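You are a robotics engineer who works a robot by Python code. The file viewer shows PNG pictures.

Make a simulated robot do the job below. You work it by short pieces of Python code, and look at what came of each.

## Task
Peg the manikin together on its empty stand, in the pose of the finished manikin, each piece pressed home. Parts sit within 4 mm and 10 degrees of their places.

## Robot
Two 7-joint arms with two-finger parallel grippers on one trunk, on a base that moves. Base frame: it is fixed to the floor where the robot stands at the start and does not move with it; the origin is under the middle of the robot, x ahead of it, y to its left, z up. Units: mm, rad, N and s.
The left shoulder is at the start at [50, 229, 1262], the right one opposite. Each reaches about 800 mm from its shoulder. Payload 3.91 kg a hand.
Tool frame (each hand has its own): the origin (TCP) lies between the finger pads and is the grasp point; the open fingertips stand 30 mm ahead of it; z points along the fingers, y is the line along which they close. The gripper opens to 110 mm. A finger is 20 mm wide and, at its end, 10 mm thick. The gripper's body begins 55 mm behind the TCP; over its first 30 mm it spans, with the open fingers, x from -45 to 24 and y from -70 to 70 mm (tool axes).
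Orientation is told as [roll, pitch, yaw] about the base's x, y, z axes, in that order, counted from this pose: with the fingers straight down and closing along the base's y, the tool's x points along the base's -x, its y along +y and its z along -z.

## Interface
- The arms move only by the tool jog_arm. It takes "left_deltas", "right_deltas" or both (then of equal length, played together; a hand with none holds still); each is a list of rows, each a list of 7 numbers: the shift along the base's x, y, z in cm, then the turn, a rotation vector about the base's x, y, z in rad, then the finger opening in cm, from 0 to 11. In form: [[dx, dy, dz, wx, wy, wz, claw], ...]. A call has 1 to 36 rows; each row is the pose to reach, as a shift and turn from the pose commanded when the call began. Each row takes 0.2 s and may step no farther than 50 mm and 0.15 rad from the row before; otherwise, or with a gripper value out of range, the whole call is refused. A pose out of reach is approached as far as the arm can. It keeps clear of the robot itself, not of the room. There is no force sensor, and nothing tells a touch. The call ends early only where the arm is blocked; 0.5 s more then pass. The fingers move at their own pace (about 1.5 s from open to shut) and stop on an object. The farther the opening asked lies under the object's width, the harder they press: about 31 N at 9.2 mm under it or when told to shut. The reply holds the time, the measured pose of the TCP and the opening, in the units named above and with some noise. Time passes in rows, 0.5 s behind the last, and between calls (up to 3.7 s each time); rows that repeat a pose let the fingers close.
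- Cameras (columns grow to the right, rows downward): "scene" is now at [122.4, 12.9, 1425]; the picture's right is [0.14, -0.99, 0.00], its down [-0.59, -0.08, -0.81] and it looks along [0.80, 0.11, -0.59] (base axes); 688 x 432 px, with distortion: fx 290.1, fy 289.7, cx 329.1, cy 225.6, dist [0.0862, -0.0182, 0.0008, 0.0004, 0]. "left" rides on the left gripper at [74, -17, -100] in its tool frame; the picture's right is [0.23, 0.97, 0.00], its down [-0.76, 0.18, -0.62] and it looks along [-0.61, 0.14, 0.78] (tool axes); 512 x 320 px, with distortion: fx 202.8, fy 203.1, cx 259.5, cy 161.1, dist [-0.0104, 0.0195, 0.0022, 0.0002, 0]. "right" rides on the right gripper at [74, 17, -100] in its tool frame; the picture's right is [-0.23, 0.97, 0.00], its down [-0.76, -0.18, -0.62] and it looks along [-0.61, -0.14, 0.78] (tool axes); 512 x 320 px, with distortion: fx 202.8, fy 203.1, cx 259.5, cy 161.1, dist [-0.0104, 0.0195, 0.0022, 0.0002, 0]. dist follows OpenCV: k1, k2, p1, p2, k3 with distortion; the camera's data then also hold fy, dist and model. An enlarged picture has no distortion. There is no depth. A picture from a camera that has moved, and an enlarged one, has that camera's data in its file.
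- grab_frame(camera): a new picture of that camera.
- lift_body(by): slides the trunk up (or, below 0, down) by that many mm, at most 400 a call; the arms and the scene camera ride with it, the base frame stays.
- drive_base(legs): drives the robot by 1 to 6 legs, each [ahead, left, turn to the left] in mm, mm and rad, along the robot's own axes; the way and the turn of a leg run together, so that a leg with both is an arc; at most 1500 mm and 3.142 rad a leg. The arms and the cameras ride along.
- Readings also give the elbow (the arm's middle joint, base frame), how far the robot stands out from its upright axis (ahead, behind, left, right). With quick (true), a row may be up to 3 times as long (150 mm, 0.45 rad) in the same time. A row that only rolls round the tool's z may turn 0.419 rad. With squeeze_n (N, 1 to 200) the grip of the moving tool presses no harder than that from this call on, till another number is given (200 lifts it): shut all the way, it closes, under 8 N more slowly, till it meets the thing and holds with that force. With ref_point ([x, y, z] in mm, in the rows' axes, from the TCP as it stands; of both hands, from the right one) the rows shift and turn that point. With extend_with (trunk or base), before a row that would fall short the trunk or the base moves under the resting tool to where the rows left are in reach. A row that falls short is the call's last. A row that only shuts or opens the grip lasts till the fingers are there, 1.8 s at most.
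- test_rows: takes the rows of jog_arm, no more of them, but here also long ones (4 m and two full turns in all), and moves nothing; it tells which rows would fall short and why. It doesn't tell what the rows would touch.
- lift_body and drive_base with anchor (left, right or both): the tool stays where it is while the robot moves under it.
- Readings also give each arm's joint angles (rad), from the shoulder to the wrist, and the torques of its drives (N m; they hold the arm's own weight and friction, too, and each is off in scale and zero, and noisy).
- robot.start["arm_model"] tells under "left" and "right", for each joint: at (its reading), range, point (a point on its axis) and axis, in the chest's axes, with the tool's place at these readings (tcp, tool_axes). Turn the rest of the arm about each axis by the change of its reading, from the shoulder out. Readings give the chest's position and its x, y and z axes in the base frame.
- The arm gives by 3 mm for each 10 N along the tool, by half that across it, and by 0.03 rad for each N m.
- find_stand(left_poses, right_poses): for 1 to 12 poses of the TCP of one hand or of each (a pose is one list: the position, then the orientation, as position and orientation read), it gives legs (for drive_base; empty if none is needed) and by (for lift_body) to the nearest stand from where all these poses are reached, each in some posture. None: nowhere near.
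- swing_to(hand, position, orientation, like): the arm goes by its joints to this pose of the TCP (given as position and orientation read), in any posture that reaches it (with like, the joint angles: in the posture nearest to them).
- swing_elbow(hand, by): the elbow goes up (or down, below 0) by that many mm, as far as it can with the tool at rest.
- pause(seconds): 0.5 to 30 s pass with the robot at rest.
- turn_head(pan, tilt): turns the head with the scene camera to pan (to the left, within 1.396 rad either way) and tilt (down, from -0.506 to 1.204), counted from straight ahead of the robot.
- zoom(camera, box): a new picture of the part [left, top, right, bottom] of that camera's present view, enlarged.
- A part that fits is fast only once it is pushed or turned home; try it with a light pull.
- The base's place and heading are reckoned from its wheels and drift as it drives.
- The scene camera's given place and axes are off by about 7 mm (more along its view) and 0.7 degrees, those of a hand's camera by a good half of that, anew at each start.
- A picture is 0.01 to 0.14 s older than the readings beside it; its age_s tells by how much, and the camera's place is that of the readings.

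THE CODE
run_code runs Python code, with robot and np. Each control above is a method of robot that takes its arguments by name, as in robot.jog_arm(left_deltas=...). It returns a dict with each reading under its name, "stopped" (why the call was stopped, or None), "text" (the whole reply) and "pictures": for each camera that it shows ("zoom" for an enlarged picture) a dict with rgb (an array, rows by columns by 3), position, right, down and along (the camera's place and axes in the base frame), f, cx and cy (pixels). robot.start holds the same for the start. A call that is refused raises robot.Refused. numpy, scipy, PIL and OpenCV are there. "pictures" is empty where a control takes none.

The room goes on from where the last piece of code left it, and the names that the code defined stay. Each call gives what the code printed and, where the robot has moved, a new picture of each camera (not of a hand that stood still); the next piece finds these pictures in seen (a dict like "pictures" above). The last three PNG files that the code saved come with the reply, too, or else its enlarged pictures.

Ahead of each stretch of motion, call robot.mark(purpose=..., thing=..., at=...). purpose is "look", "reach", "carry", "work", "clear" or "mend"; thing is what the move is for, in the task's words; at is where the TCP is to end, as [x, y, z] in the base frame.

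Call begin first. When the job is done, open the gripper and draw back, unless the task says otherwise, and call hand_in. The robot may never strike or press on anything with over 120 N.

Request:
begin()

```text
The code runs in /workdir/runs/start0.
clock: 0.0
left_position: [518.3, 211.4, 1091.1]
left_orientation: [0.002, 0.0, -0.001]
left_width: 109.7
left_joint angles: [1.611, 0.707, -1.567, 1.522, -1.543, 1.602, -2.325]
left_joint torques: [14.58, 0.82, 7.48, -2.09, 0.23, 0.0, -0.13]
left_elbow: [297.6, 412.7, 1269.8]
right_position: [540.4, -221.1, 1019.8]
right_orientation: [0.0, -0.002, 0.001]
right_width: 110.0
right_joint angles: [0.904, 0.393, -0.567, 1.393, 0.757, -2.011, 0.483]
right_joint torques: [13.26, 4.19, 4.76, 3.57, 0.4, 0.08, 0.1]
right_elbow: [291.6, -341.3, 1095.5]
trunk travel left (down, up): [-482.0, 21.0]
robot x, y, heading: [1.6, 0.6, -0.0]
stands out: [587.0, 295.0, 478.0, 409.0]
chest position: [-0.2, -0.2, 1261.6]
chest axes: [[1.0, 0.0, 0.0], [0.0, 1.0, 0.0], [0.0, 0.0, 1.0]]
head pan, tilt: [0.138, 0.634]
at 0 s; pictures: scene, right, left
```

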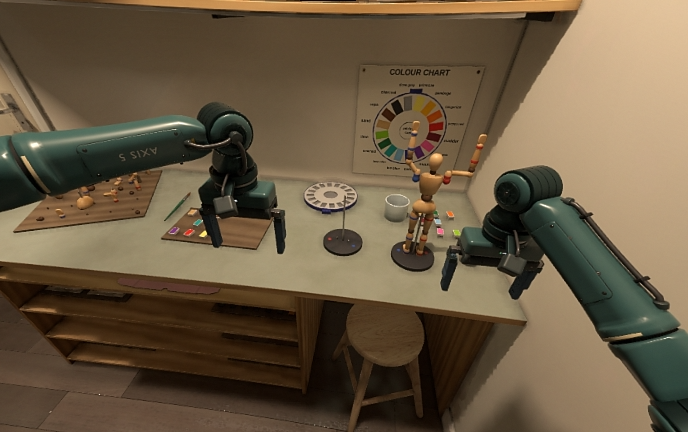

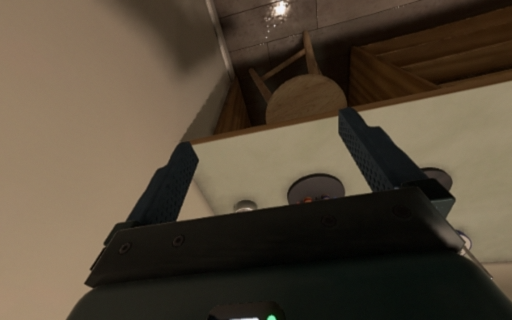

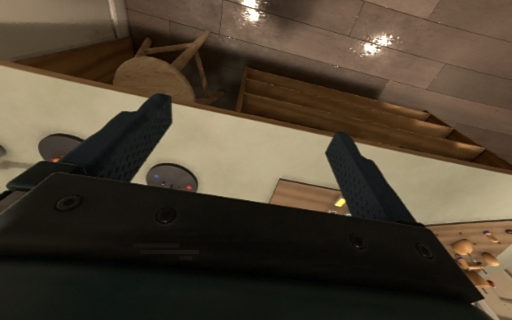

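```python
import json
print(robot.start.keys())
print(robot.start['arm_model'])
for k,v in robot.start['pictures'].items():
    print(k,{a:b for a,b in v.items() if a!='rgb'})
from PIL import Image
def z(cam,box,name):
    r=robot.zoom(camera=cam,box=box)
    p=r['pictures']['zoom']
    Image.fromarray(p['rgb']).save(name)
    print(name,p['rgb'].shape,{a:b for a,b in p.items() if a!='rgb'})
    return p
p1=z('scene',[370,110,510,280],'a.png')
p2=z('scene',[300,170,390,270],'b.png')
p3=z('scene',[10,150,170,250],'c.png')
```

```text
dict_keys(['stopped', 'text', 'clock', 'left_position', 'left_orientation', 'left_width', 'left_joint angles', 'left_joint torques', 'left_elbow', 'right_position', 'right_orientation', 'right_width', 'right_joint angles', 'right_joint torques', 'right_elbow', 'trunk travel left (down, up)', 'robot x, y, heading', 'stands out', 'chest position', 'chest axes', 'head pan, tilt', 'pictures', 'arm_model'])
{'left': {'at': [1.61024, 0.70773, -1.56713, 1.52263, -1.54217, 1.60151, -2.32565], 'range': [[-1.15192, 2.96706], [-0.40143, 2.56563], [-2.56563, 2.56563], [0.03491, 2.51327], [-2.86234, 2.86234], [-2.00713, 2.00713], [-3.00197, 3.00197]], 'point': [[50.0, 164.6, 0.0], [50.0, 229.0, 0.0], [120.6, 289.5, 2.8], [298.4, 415.3, 9.9], [378.7, 359.2, 13.4], [518.5, 210.7, 19.7], [518.5, 210.7, -35.3]], 'axis': [[0.0, -1.0, 0.0], [-0.0395, 0.0, 0.9992], [-0.7593, -0.6501, -0.03], [0.0419, -0.0028, -0.9991], [-0.6852, 0.7277, -0.0308], [0.728, 0.6855, 0.0], [0.0, 0.0001, 1.0]], 'slides': [False, False, False, False, False, False, False], 'tcp': [518.5, 210.7, -170.3], 'tool_axes': [[-1.0, -0.0005, 0.0], [-0.0005, 1.0, -0.0001], [0.0, -0.0001, -1.0]]}, 'right': {'at': [0.90338, 0.39235, -0.56741, 1.39242, 0.75712, -2.00992, 0.48381], 'range': [[-1.15192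, 2.96706], [-0.40143, 2.56563], [-2.56563, 2.56563], [0.03491, 2.51327], [-2.86234, 2.86234], [-2.00713, 2.00713], [-3.00197, 3.00197]], 'point': [[50.0, -164.6, 0.0], [50.0, -229.0, 0.0], [117.5, -264.6, -53.2], [288.7, -337.6, -166.6], [377.4, -306.5, -138.9], [540.9, -220.6, -52.2], [540.9, -220.6, -107.2]], 'axis': [[0.0, -1.0, 0.0], [-0.6189, 0.0, -0.7855], [0.7258, -0.3823, -0.5719], [0.0794, -0.7792, 0.6217], [0.8012, 0.4209, 0.4252], [0.4651, -0.8853, 0.0], [0.0, 0.0, -1.0]], 'slides': [False, False, False, False, False, False, False], 'tcp': [540.9, -220.6, -242.2], 'tool_axes': [[-1.0, 0.0, 0.0], [0.0, 1.0, 0.0], [0.0, 0.0, -1.0]]}}
scene {'position': array([ 122.4,   12.9, 1425. ]), 'right': array([ 0.1368, -0.9906,  0.    ]), 'down': array([-0.5862, -0.0809, -0.8061]), 'along': array([ 0.7986,  0.1103, -0.5917]), 'f': 290.1, 'cx': 329.1, 'cy': 225.6, 'fy': 289.7, 'dist': array([ 0.0862, -0.0182,  0.0008,  0.0004,  0.    ]), 'model': 'radial', 'age_s': 0.04}
right {'position': array([ 466.4, -202.8, 1119.5]), 'right': array([ 2.269e-01,  9.739e-01, -5.000e-04]), 'down': array([ 0.7627, -0.1774,  0.6219]), 'along': array([ 0.6056, -0.1415, -0.7832]), 'f': 202.8, 'cx': 259.5, 'cy': 161.1, 'fy': 203.1, 'dist': array([-0.0104,  0.0195,  0.0022,  0.0002,  0.    ]), 'model': 'radial', 'age_s': 0.028}
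left {'position': array([ 445.1,  193.8, 1191.3]), 'right': array([-0.2276,  0.9737, -0.0017]), 'down': array([0.761 , 0.179 , 0.6235]), 'along': array([ 0.6075,  0.1407, -0.7818]), 'f': 202.8, 'cx': 259.5, 'cy': 161.1, 'fy': 203.1, 'dist': array([-0.0104,  0.0195,  0.0022,  0.0002,  0.    ]), 'model': 'radial', 'age_s': 0.017}
a.png (433, 688, 3) {'position': array([ 122.4,   12.9, 1425. ]), 'right': array([ 0.1368, -0.9906,  0.    ]), 'down': array([-0.5862, -0.0809, -0.8061]), 'along': array([ 0.7986,  0.1103, -0.5917]), 'f': 746.3, 'cx': 66.2, 'cy': 293.7, 'age_s': 0.04}
b.png (433, 688, 3) {'position': array([ 122.4,   12.9, 1425. ]), 'right': array([ 0.1368, -0.9906,  0.    ]), 'down': array([-0.5862, -0.0809, -0.8061]), 'along': array([ 0.7986,  0.1103, -0.5917]), 'f': 1258.3, 'cx': 275.6, 'cy': 240.7, 'age_s': 0.04}
c.png (433, 688, 3) {'position': array([ 122.4,   12.9, 1425. ]), 'right': array([ 0.1368, -0.9906,  0.    ]), 'down': array([-0.5862, -0.0809, -0.8061]), 'along': array([ 0.7986,  0.1103, -0.5917]), 'f': 1288.1, 'cx': 1350.3, 'cy': 327.5, 'age_s': 0.04}
at 0 s; pictures: a.png, b.png, c.png
```

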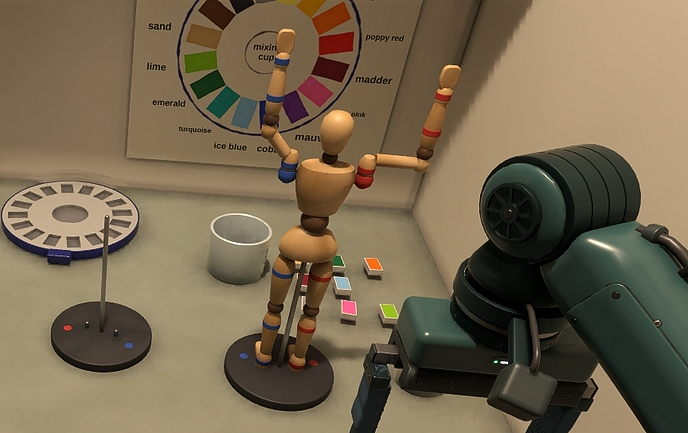

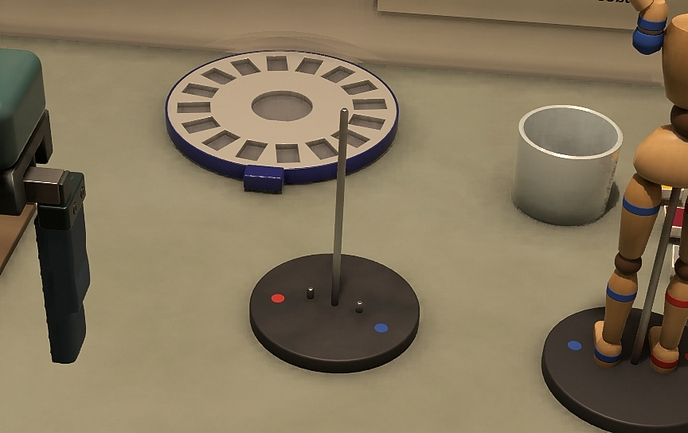

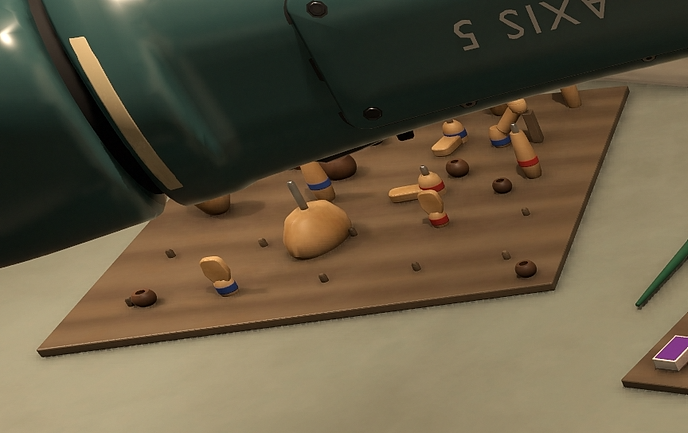

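```python
p1=z('scene',[385,115,500,190],'a.png')
p2=z('scene',[380,165,480,228],'b.png')
p3=z('scene',[370,210,470,273],'c.png')
```

```text
a.png (433, 688, 3) {'position': array([ 122.4,   12.9, 1425. ]), 'right': array([ 0.1368, -0.9906,  0.    ]), 'down': array([-0.5862, -0.0809, -0.8061]), 'along': array([ 0.7986,  0.1103, -0.5917]), 'f': 1688.5, 'cx': -300.3, 'cy': 635.5, 'age_s': 0.04}
b.png (433, 688, 3) {'position': array([ 122.4,   12.9, 1425. ]), 'right': array([ 0.1368, -0.9906,  0.    ]), 'down': array([-0.5862, -0.0809, -0.8061]), 'along': array([ 0.7986,  0.1103, -0.5917]), 'f': 2004.3, 'cx': -341.2, 'cy': 416.5, 'age_s': 0.04}
c.png (433, 688, 3) {'position': array([ 122.4,   12.9, 1425. ]), 'right': array([ 0.1368, -0.9906,  0.    ]), 'down': array([-0.5862, -0.0809, -0.8061]), 'along': array([ 0.7986,  0.1103, -0.5917]), 'f': 1999.2, 'cx': -272.6, 'cy': 107.6, 'age_s': 0.04}
at 0 s; pictures: a.png, b.png, c.png
```

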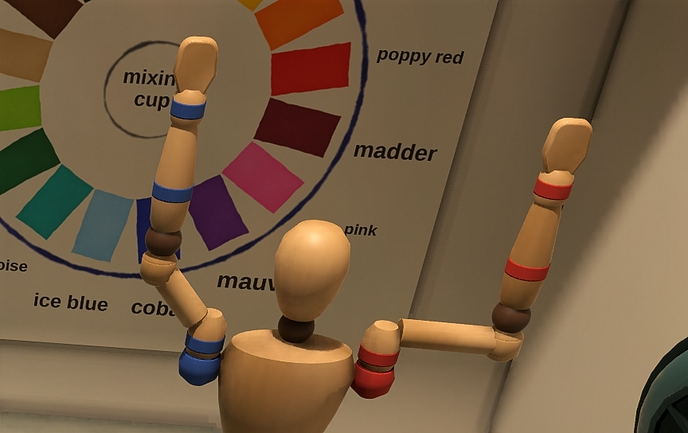

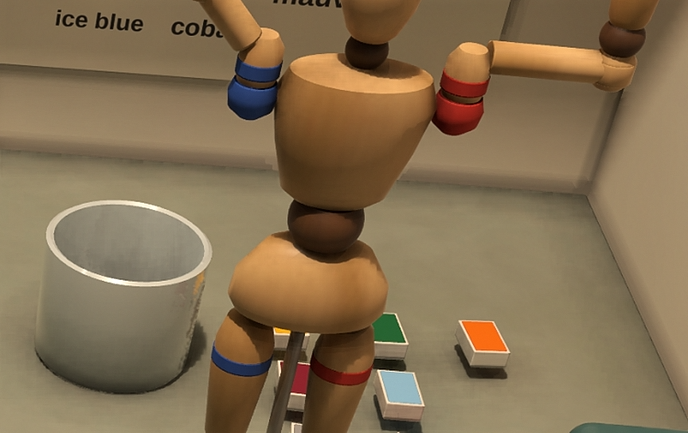

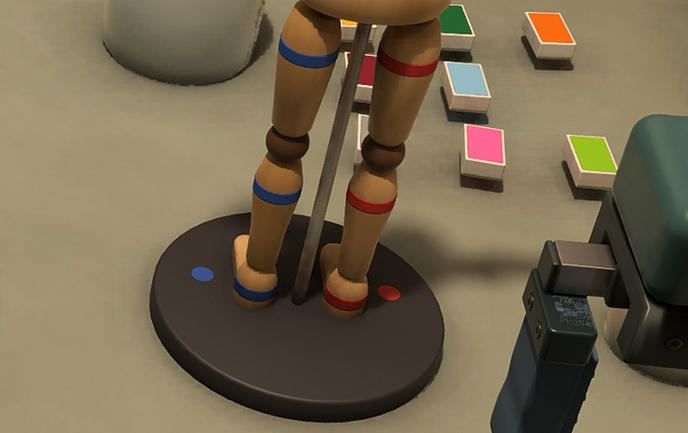

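```python
import cv2, pickle
from scipy.spatial.transform import Rotation as Rot
def ray(p,u,v):
    if 'dist' in p and p['dist'] is not None:
        K=np.array([[p['f'],0,p['cx']],[0,p.get('fy',p['f']),p['cy']],[0,0,1]])
        x,y=cv2.undistortPoints(np.array([[[u,v]]],float),K,np.array(p['dist'],float))[0,0]
    else:
        x=(u-p['cx'])/p['f']; y=(v-p['cy'])/p.get('fy',p['f'])
    d=x*np.array(p['right'])+y*np.array(p['down'])+np.array(p['along'])
    return np.array(p['position'],float), d/np.linalg.norm(d)
def proj(p,P):
    P=np.atleast_2d(np.array(P,float))-np.array(p['position'])
    c=np.stack([P@p['right'],P@p['down'],P@p['along']],1)
    x=c[:,0]/c[:,2]; y=c[:,1]/c[:,2]
    if 'dist' in p and p['dist'] is not None:
        k1,k2,p1,p2,k3=p['dist']; r2=x*x+y*y; f=1+k1*r2+k2*r2*r2+k3*r2**3
        x,y=x*f+2*p1*x*y+p2*(r2+2*x*x), y*f+p1*(r2+2*y*y)+2*p2*x*y
    return np.stack([x*p['f']+p['cx'],y*p.get('fy',p['f'])+p['cy']],1).squeeze()
def onz(p,u,v,z):
    o,d=ray(p,u,v); return o+d*(z-o[2])/d[2]
def tri(obs):
    A=np.zeros((3,3));b=np.zeros(3);R=[ray(*o) for o in obs]
    for o,d in R:
        M=np.eye(3)-np.outer(d,d);A+=M;b+=M@o
    P=np.linalg.solve(A,b)
    return P,[round(float(np.linalg.norm(np.cross(P-o,d))),2) for o,d in R]
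np.set_printoptions(precision=2,suppress=True,linewidth=160)
def z(cam,box,name=None):
    r=robot.zoom(camera=cam,box=[float(b) for b in box])
    p=r['pictures']['zoom']
    if name: Image.fromarray(p['rgb']).save(name)
    return p
S0=robot.start['pictures']
pb=z('scene',[300,170,390,270])
pl=z('left',[130,145,215,200],'a.png')
pr=z('right',[270,160,470,240],'b.png')
```

```text
at 0 s; pictures: a.png, b.png
```

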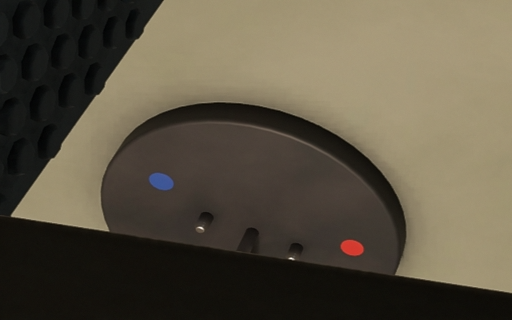

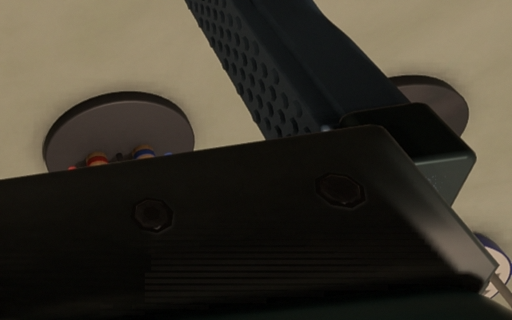

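```python
red=tri([(pb,278,298.5),(pl,352,247.5)]);blue=tri([(pb,381,328),(pl,161,181.5)])
print(red,blue)
zt=(red[0][2]+blue[0][2])/2
print('rod base',onz(pb,335,303,zt),'pegs',onz(pb,310,297,zt),onz(pb,359.5,311,zt))
sc=S0['scene']
for uv in [(14,230),(146,216),(163,170)]: print('tray',onz(sc,*uv,zt-8))
for uv in [(0,262),(300,292),(527,322)]: print('edge',onz(sc,*uv,zt-12))
for uv in [(250,176),(465,194)]: print('back',onz(sc,*uv,zt-12))
pc=z('scene',[370,210,470,273])
print('model',onz(pc,202,274,zt),onz(pc,390,293,zt),onz(pc,298,301,zt))
```

```text
(array([827.91, 108.61, 850.27]), [0.08, 0.08]) (array([812.39,  32.3 , 844.71]), [0.4, 0.4])
rod base [831.96  67.33 847.49] pegs [836.38  86.13 847.49] [825.29  48.93 847.49]
tray [ 755.65 1097.61  839.49]
tray [882.09 758.83 839.49]
tray [1227.5   913.28  839.49]
edge [ 626.33 1000.42  835.49]
edge [617.61 157.89 835.49]
edge [ 609.31 -378.81  835.49]
back [1238.85  521.1   835.49]
back [1200.99 -379.8   835.49]
model [ 808.16 -102.46  847.49] [ 806.6  -182.52  847.49] [ 795.85 -142.55  847.49]
at 0 s; pictures: 011_zoom.png
```

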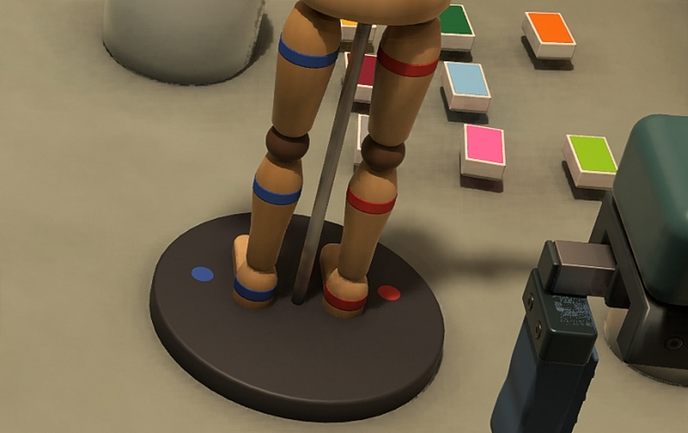

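```python
V0={}
for nm,box in dict(top=[385,115,500,187],mid=[372,160,487,232],low=[360,205,475,277],stand=[285,190,400,262]).items():
    V0[nm]=z('scene',box)
def onaxis(p,u,v,xy):
    o,d=ray(p,u,v); t=((np.array(xy)-o[:2])@d[:2])/(d[:2]@d[:2]); return o+d*t
print('rod top',onaxis(pb,344,109,[832,67.3]))
p1=z('scene',[385,115,500,190])
for nm,uv in dict(headtop=(315,221),neck=(296,328)).items(): print(nm,onaxis(p1,*uv,[808,-142.5]))
p2=z('scene',[380,165,480,228])
for nm,uv in dict(waist=(326,225),neck=(367,52)).items(): print(nm,onaxis(p2,*uv,[808,-142.5]))
for nm,uv in dict(knee=(287,143),ank=(256,290)).items(): print(nm,onaxis(pc,*uv,[808,-122.5]))
def up(p,name,box=None,s=2):
    im=Image.fromarray(p['rgb'])
    if box: im=im.crop(box)
    im.resize((int(im.width*s),int(im.height*s)),Image.LANCZOS).save(name)
up(V0['stand'],'a.png');up(V0['low'],'b.png');up(V0['top'],'c.png')
```

```text
rod top [ 832.1    66.02 1009.9 ]
headtop [ 807.1  -146.36 1153.28]
neck [ 806.61 -148.38 1105.81]
waist [ 806.69 -148.05 1033.74]
neck [ 806.57 -148.54 1105.64]
knee [ 807.16 -126.63  922.96]
ank [ 807.19 -126.46  841.92]
at 0 s; pictures: a.png, b.png, c.png
```

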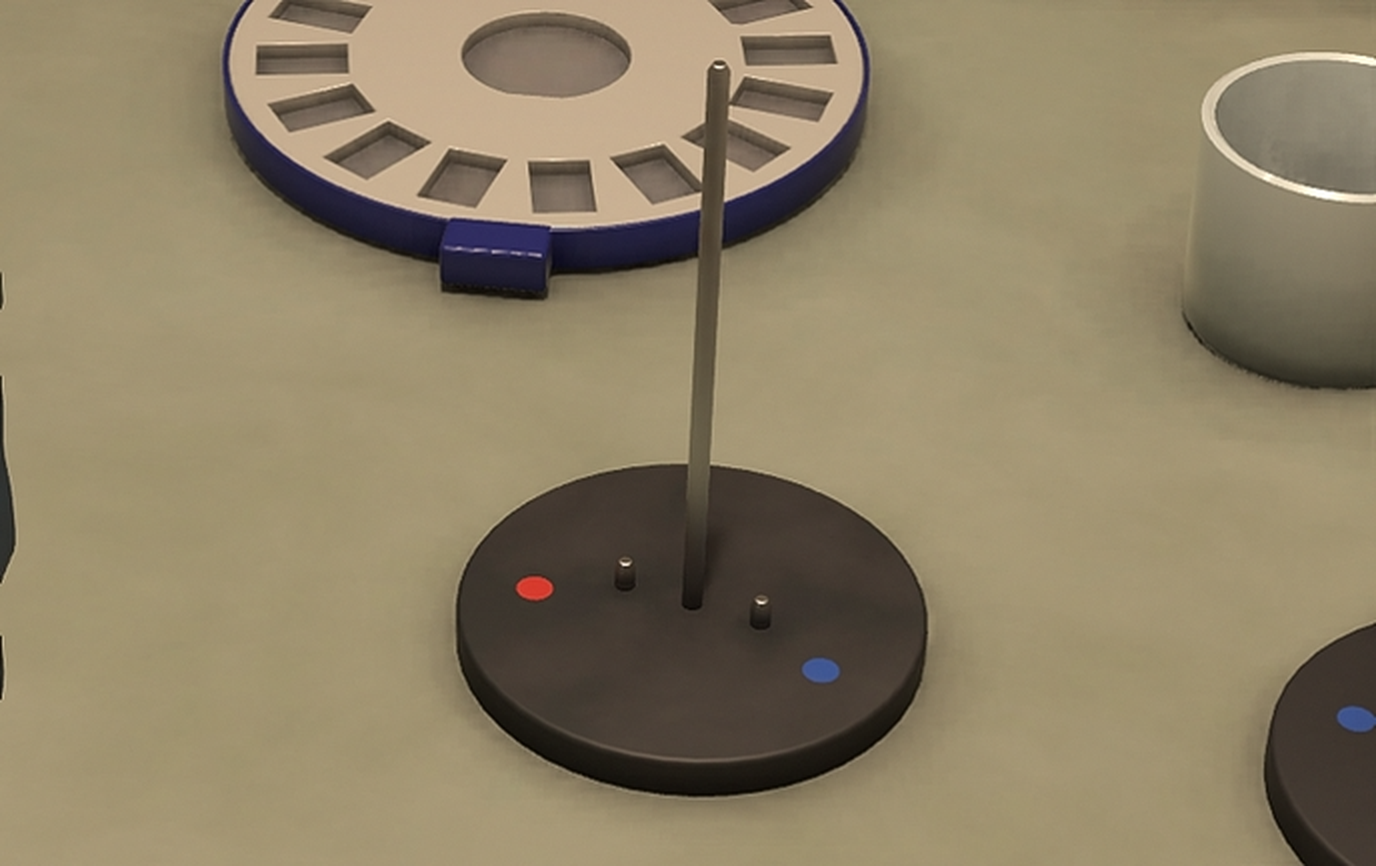

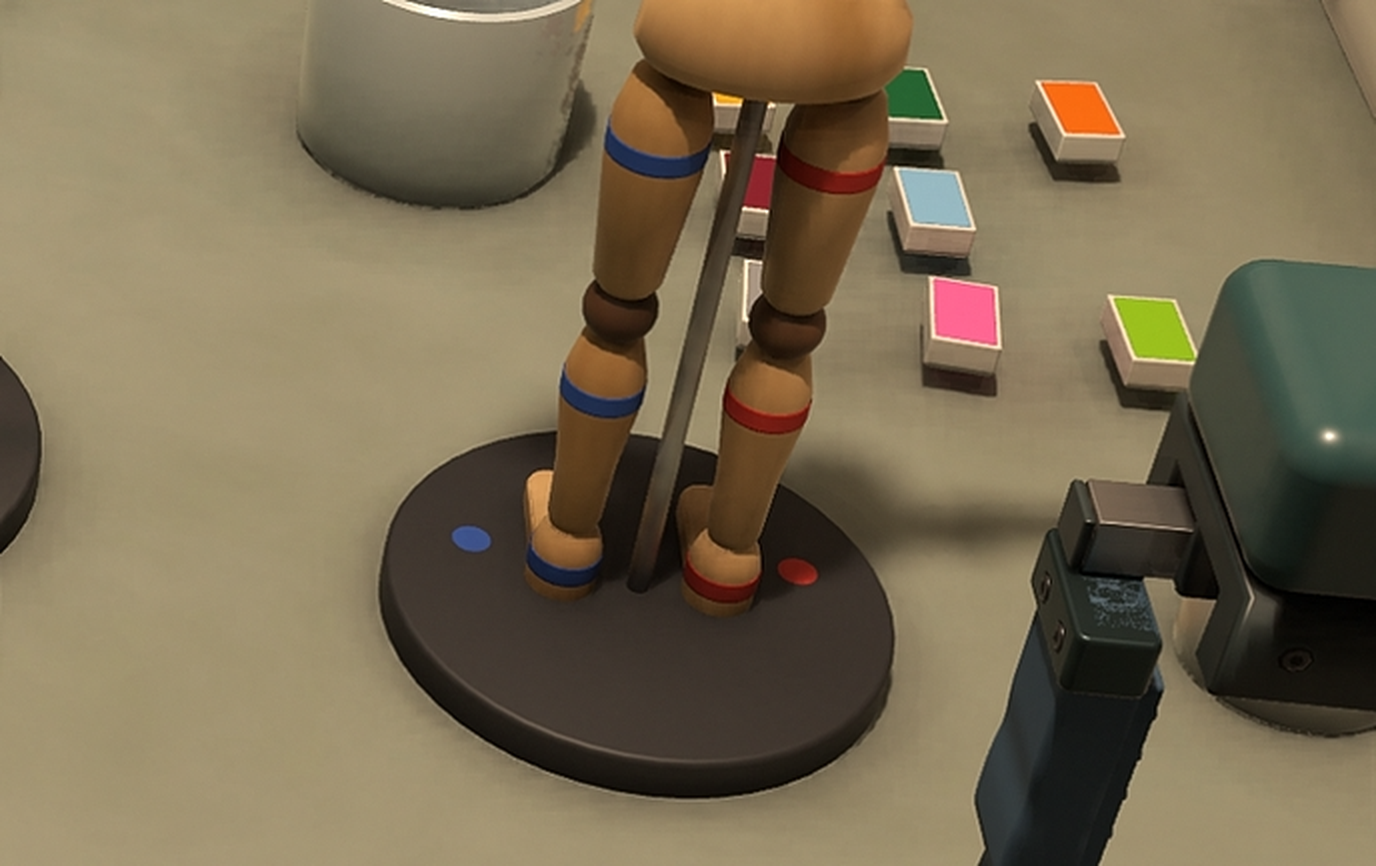

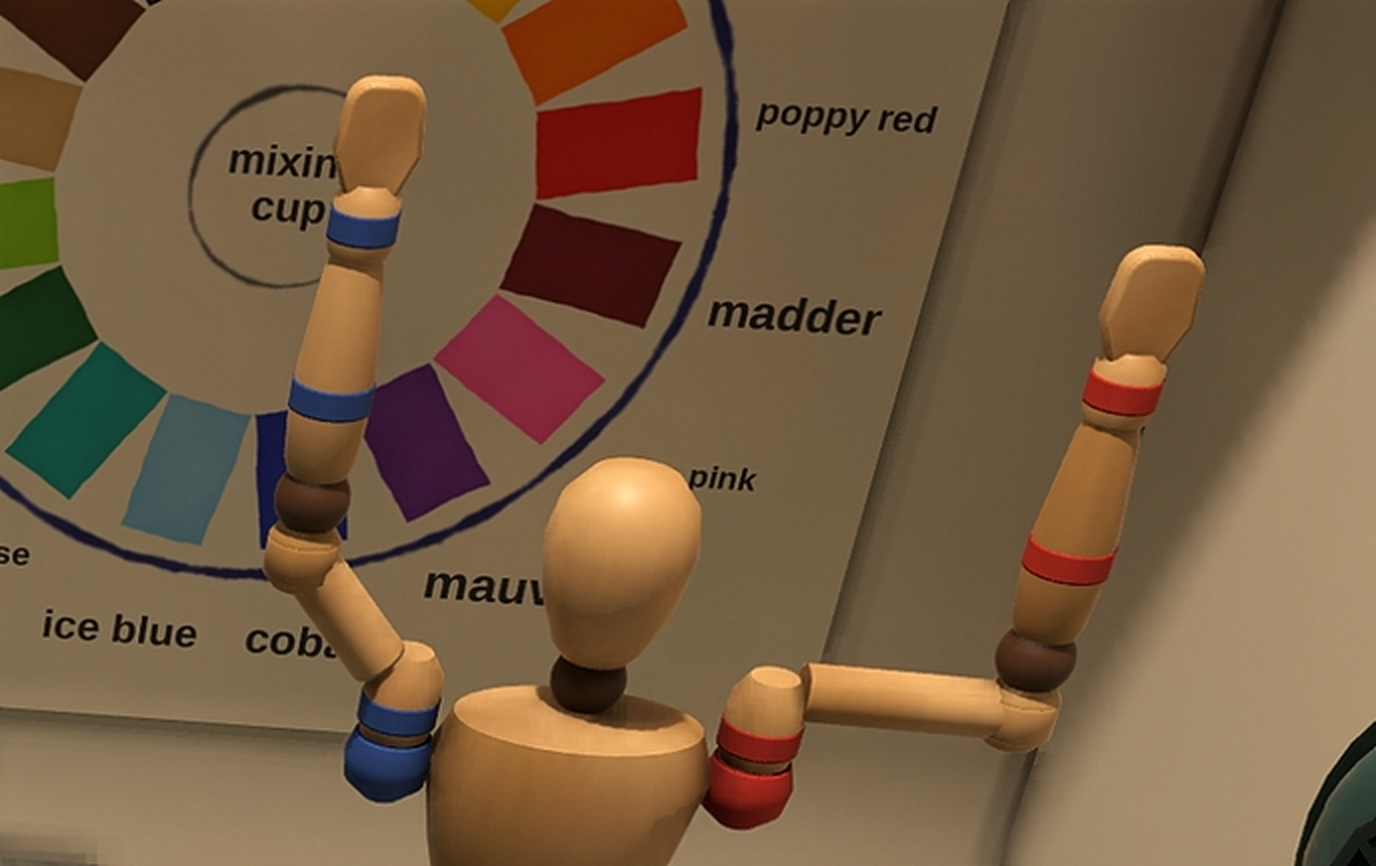

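```python
for uv in [(70,361),(305,393),(437,420),(352,430),(421,418),(335,357)]: print('floor',uv,onz(sc,*uv,0))
print('stool',onz(sc,385,335,450))
p3=z('scene',[10,150,170,250])
for nm,uv in dict(c0=(39,350),c1=(555,284),c2=(627,87),pelvis=(316,245),bhand=(228,291),ball=(145,302),ball2=(526,273),rhand=(440,223),rfore=(533,174),barm=(501,143),far=(573,104),bfoot=(455,138),rfoot=(432,192),ball3=(457,173),ball4=(502,189),x=(320,196),y=(215,208)).items(): print(nm,onz(p3,*uv,843))
for y,zz in [(0,0)]:
    print(robot.find_stand(left_poses=[[1150,930,880,0,0,0]]))
    print(robot.find_stand(left_poses=[[1000,930,880,0,0,0]]))
    print(robot.find_stand(right_poses=[[830,67,880,0,0,0],[830,67,1230,0,0,0]]))
ps=z('scene',[150,0,600,280],'a.png')
```

```text
floor (70, 361) [ 764.67 1380.51    0.  ]
floor (305, 393) [746.54 210.69   0.  ]
floor (437, 420) [ 726.1  -365.65    0.  ]
floor (352, 430) [635.75 -11.96   0.  ]
floor (421, 418) [ 722.76 -300.04    0.  ]
floor (335, 357) [931.56  94.58   0.  ]
stool [ 785.85 -104.93  450.  ]
c0 [ 746.02 1086.37  843.  ]
c1 [879.12 760.04 843.  ]
c2 [1218.92  912.1   843.  ]
pelvis [905.09 994.52 843.  ]
bhand [ 834.5  1011.13  843.  ]
ball [ 812.01 1063.02  843.  ]
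ball2 [890.47 793.27 843.  ]
rhand [951.19 916.27 843.  ]
rfore [1040.25  891.79  843.  ]
barm [1090.73  960.05  843.  ]
far [1175.75  943.04  843.  ]
bfoot [1093.92 1010.22  843.  ]
rfoot [998.14 960.14 843.  ]
ball3 [1032.46  961.7   843.  ]
ball4 [1011.53  901.84  843.  ]
x [ 978.16 1053.61  843.  ]
y [ 947.03 1128.56  843.  ]
{'stopped': None, 'text': 'legs: [[375.0, 825.0, 0.0], [0.0, 0.0, -1.047]]\nby: -200.0', 'legs': [[375.0, 825.0, 0.0], [0.0, 0.0, -1.047]], 'by': -200.0, 'pictures': {}}
{'stopped': None, 'text': 'legs: [[375.0, 675.0, 0.0], [0.0, 0.0, -0.524]]\nby: -100.0', 'legs': [[375.0, 675.0, 0.0], [0.0, 0.0, -0.524]], 'by': -100.0, 'pictures': {}}
{'stopped': None, 'text': 'legs: [[375.0, 225.0, 0.0]]\nby: 0.0', 'legs': [[375.0, 225.0, 0.0]], 'by': 0.0, 'pictures': {}}
at 0 s; pictures: scene, a.png
```

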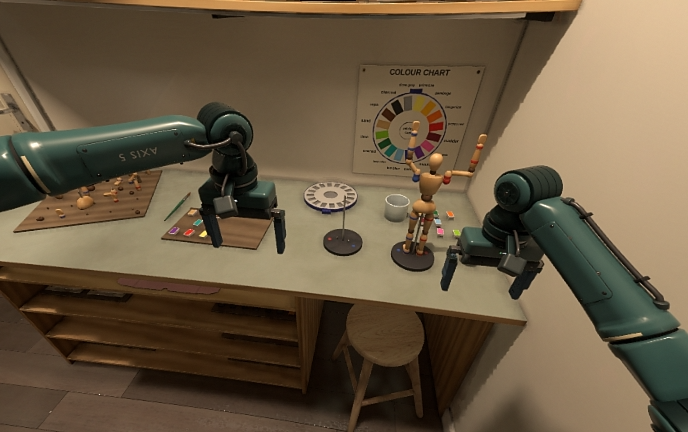

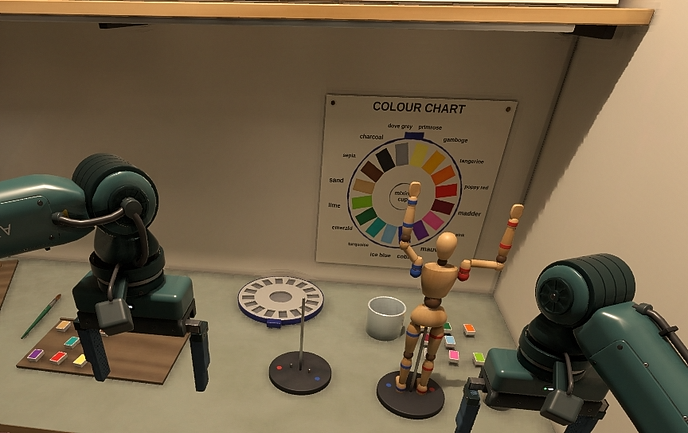

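```python
robot.mark(purpose='look',thing='room for the base at the table',at=[518,211,1091])
r=robot.turn_head(pan=0.3,tilt=1.2)
print(r['text'])
```

```text
clock: 1.4
left_position: [518.3, 211.4, 1091.1]
left_orientation: [0.002, 0.0, -0.001]
left_width: 109.7
left_joint angles: [1.611, 0.707, -1.567, 1.522, -1.543, 1.602, -2.325]
left_joint torques: [14.5, 1.08, 7.26, -2.07, 0.2, 0.0, -0.14]
left_elbow: [297.6, 412.7, 1269.8]
right_position: [540.4, -221.1, 1019.8]
right_orientation: [0.0, -0.002, 0.001]
right_width: 110.0
right_joint angles: [0.904, 0.393, -0.567, 1.393, 0.757, -2.011, 0.483]
right_joint torques: [12.81, 4.3, 4.75, 4.0, 0.33, 0.05, -0.01]
right_elbow: [291.6, -341.3, 1095.5]
trunk travel left (down, up): [-482.0, 21.0]
robot x, y, heading: [1.6, 0.6, -0.0]
stands out: [587.0, 295.0, 478.0, 409.0]
chest position: [-0.2, -0.2, 1261.6]
chest axes: [[1.0, 0.0, 0.0], [0.0, 1.0, 0.0], [0.0, 0.0, 1.0]]
head pan, tilt: [0.3, 1.201]
at 1 s; pictures: scene
```

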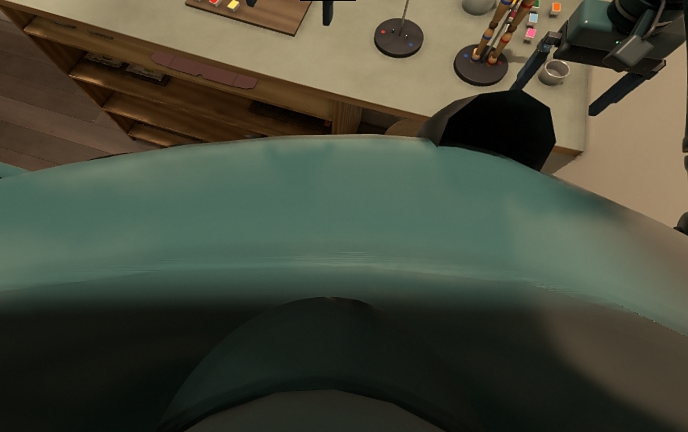

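```python
robot.mark(purpose='look',thing='tray of manikin parts and the way to it',at=[518,211,1091])
r=robot.turn_head(pan=1.0,tilt=0.6)
```

```text
at 3 s; pictures: scene
```

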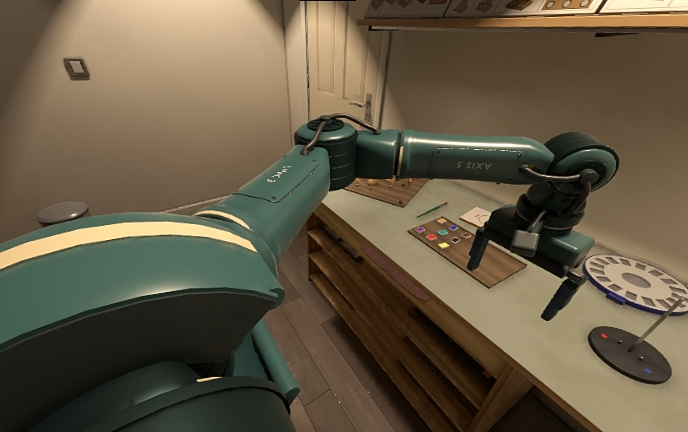

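```python
V1=dict(seen)
robot.mark(purpose='reach',thing='tray of manikin parts',at=[790,1190,1091])
r=robot.drive_base(legs=[[270,980,0]])
print(r['text'])
r=robot.turn_head(pan=0.0,tilt=0.72)
```

```text
clock: 11.8
left_position: [812.6, 1175.6, 1091.1]
left_orientation: [0.001, -0.001, -0.023]
left_width: 109.7
left_joint angles: [1.611, 0.707, -1.567, 1.522, -1.543, 1.602, -2.325]
left_joint torques: [14.62, 0.6, 7.38, -1.96, 0.16, 0.03, -0.1]
left_elbow: [596.4, 1384.7, 1271.0]
right_position: [823.4, 743.2, 1019.0]
right_orientation: [0.0, 0.0, -0.026]
right_width: 110.0
right_joint angles: [0.904, 0.393, -0.567, 1.393, 0.757, -2.011, 0.483]
right_joint torques: [12.87, 4.33, 4.94, 4.16, 0.31, 0.06, 0.04]
right_elbow: [566.7, 631.7, 1091.5]
trunk travel left (down, up): [-482.0, 21.0]
robot x, y, heading: [288.6, 976.2, -0.026]
stands out: [587.0, 295.0, 478.0, 409.0]
chest position: [287.6, 977.6, 1261.9]
chest axes: [[0.9997, -0.0256, -0.0001], [0.0256, 0.9997, 0.0003], [0.0001, -0.0003, 1.0]]
head pan, tilt: [0.998, 0.6]
at 14 s; pictures: scene, right, left
```

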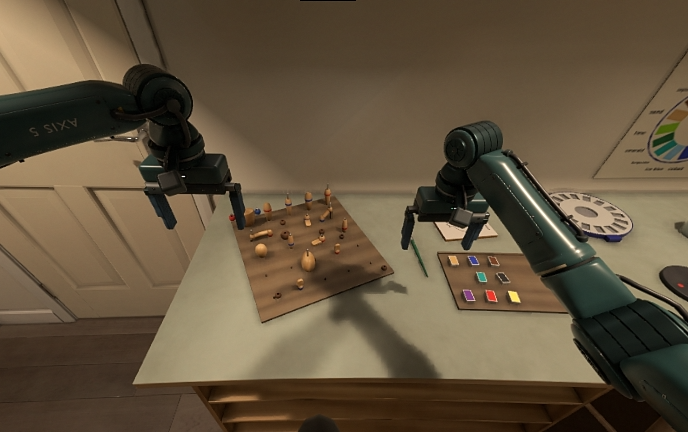

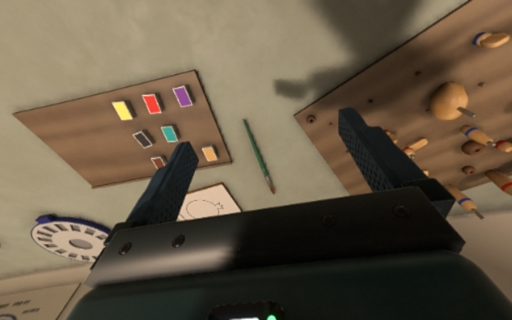

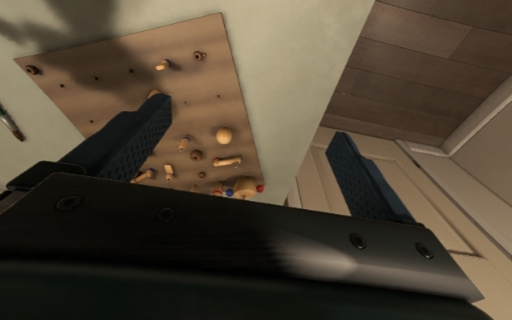

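```python
V2=dict(seen)
T={}
T['far']=z('scene',[225,178,340,250]); up(T['far'],'a.png')
T['right']=z('scene',[290,180,405,285]); up(T['right'],'b.png')
T['near']=z('scene',[240,235,355,307]); up(T['near'],'c.png')
```

```text
at 14 s; pictures: a.png, b.png, c.png
```

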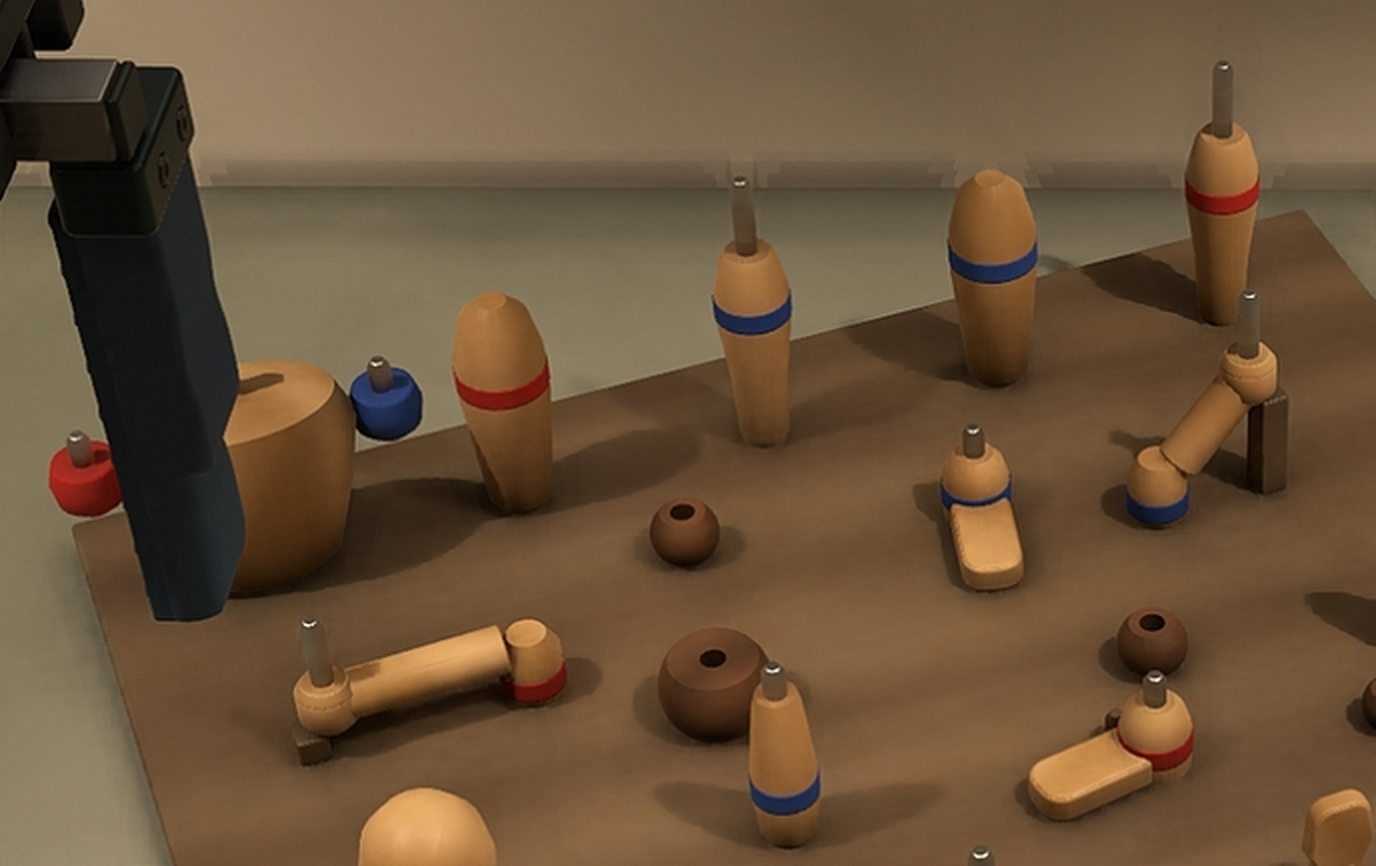

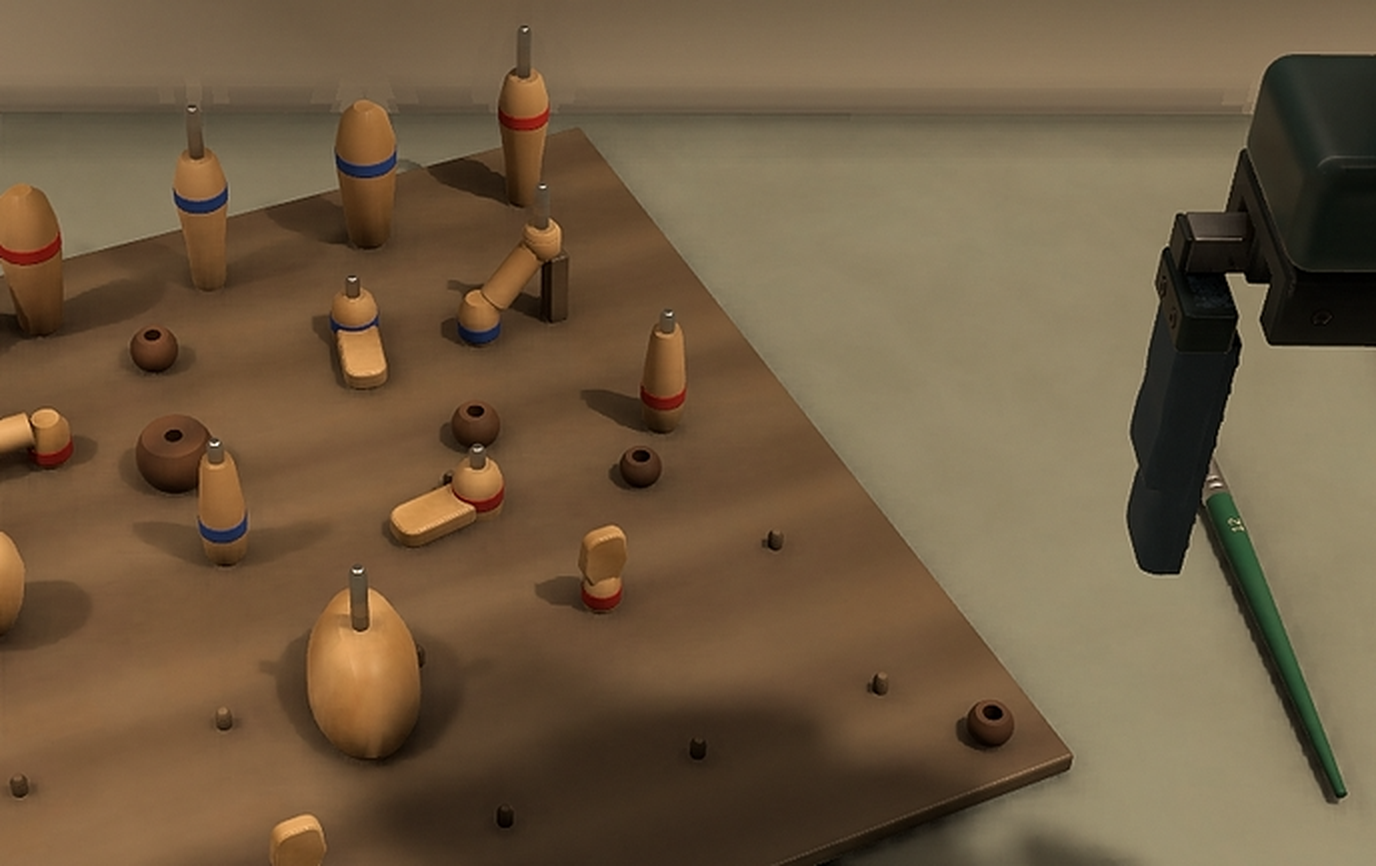

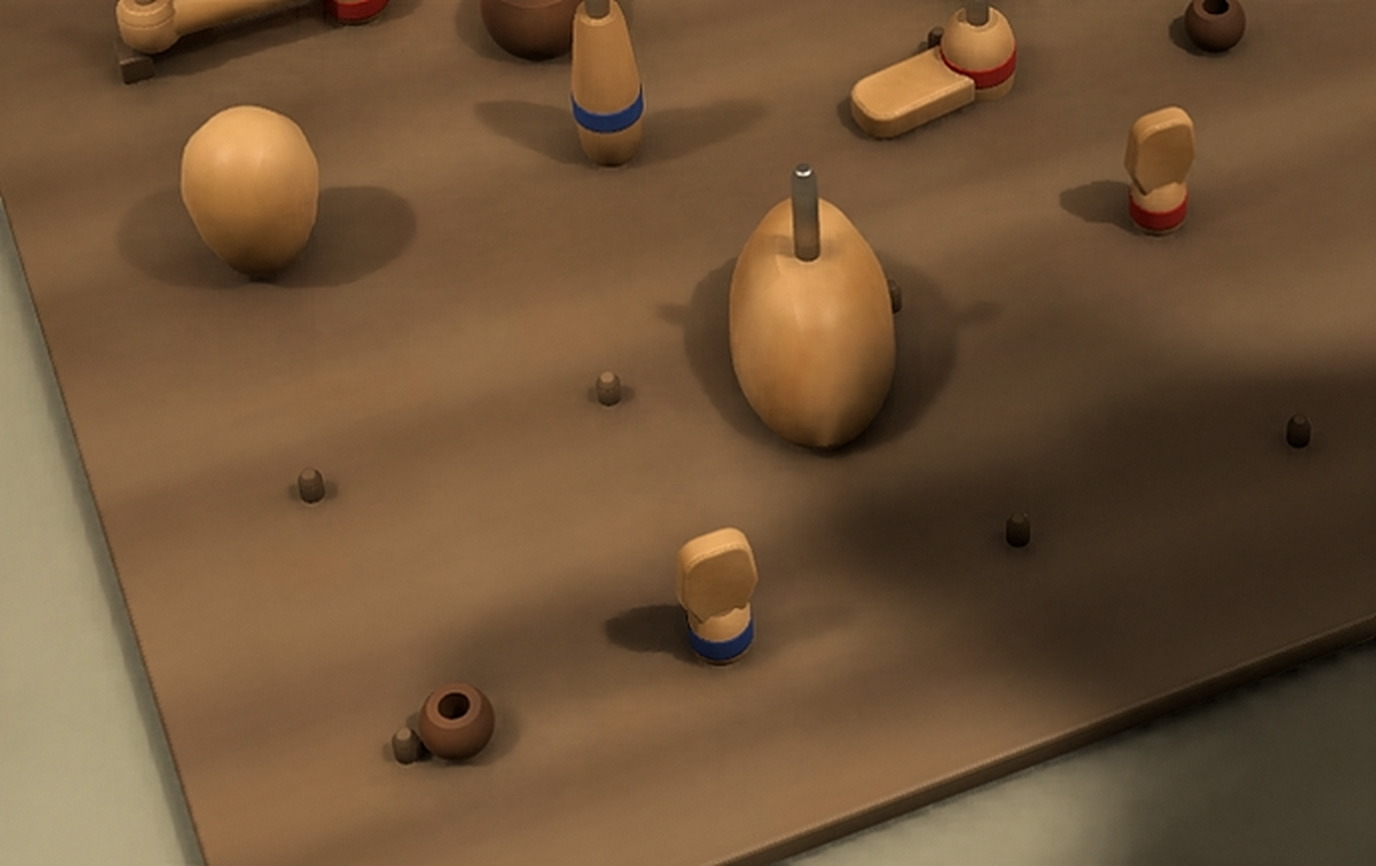

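```python
p=V1['scene']
for uv in [(298,393),(262,322),(290,404)]:
    print(uv,[onz(p,*uv,zz) for zz in (100,300,600,900,1100)])
T['L1']=z('left',[120,100,280,200]); up(T['L1'],'a.png',s=2.5)
T['L2']=z('left',[10,5,240,149]); up(T['L2'],'b.png',s=2.5)
T['R1']=z('right',[290,20,512,230]); up(T['R1'],'c.png',s=2.5)
```

```text
(298, 393) [array([321.38, 702.7 , 100.  ]), array([285.15, 608.93, 300.  ]), array([230.81, 468.27, 600.  ]), array([176.46, 327.61, 900.  ]), array([ 140.23,  233.83, 1100.  ])]
(262, 322) [array([ 325.62, 1129.87,  100.  ]), array([288.76, 971.77, 300.  ]), array([233.45, 734.62, 600.  ]), array([178.15, 497.46, 900.  ]), array([ 141.28,  339.36, 1100.  ])]
(290, 404) [array([273.52, 682.87, 100.  ]), array([244.5 , 592.09, 300.  ]), array([200.97, 455.9 , 600.  ]), array([157.43, 319.72, 900.  ]), array([ 128.41,  228.94, 1100.  ])]
at 14 s; pictures: a.png, b.png, c.png
```

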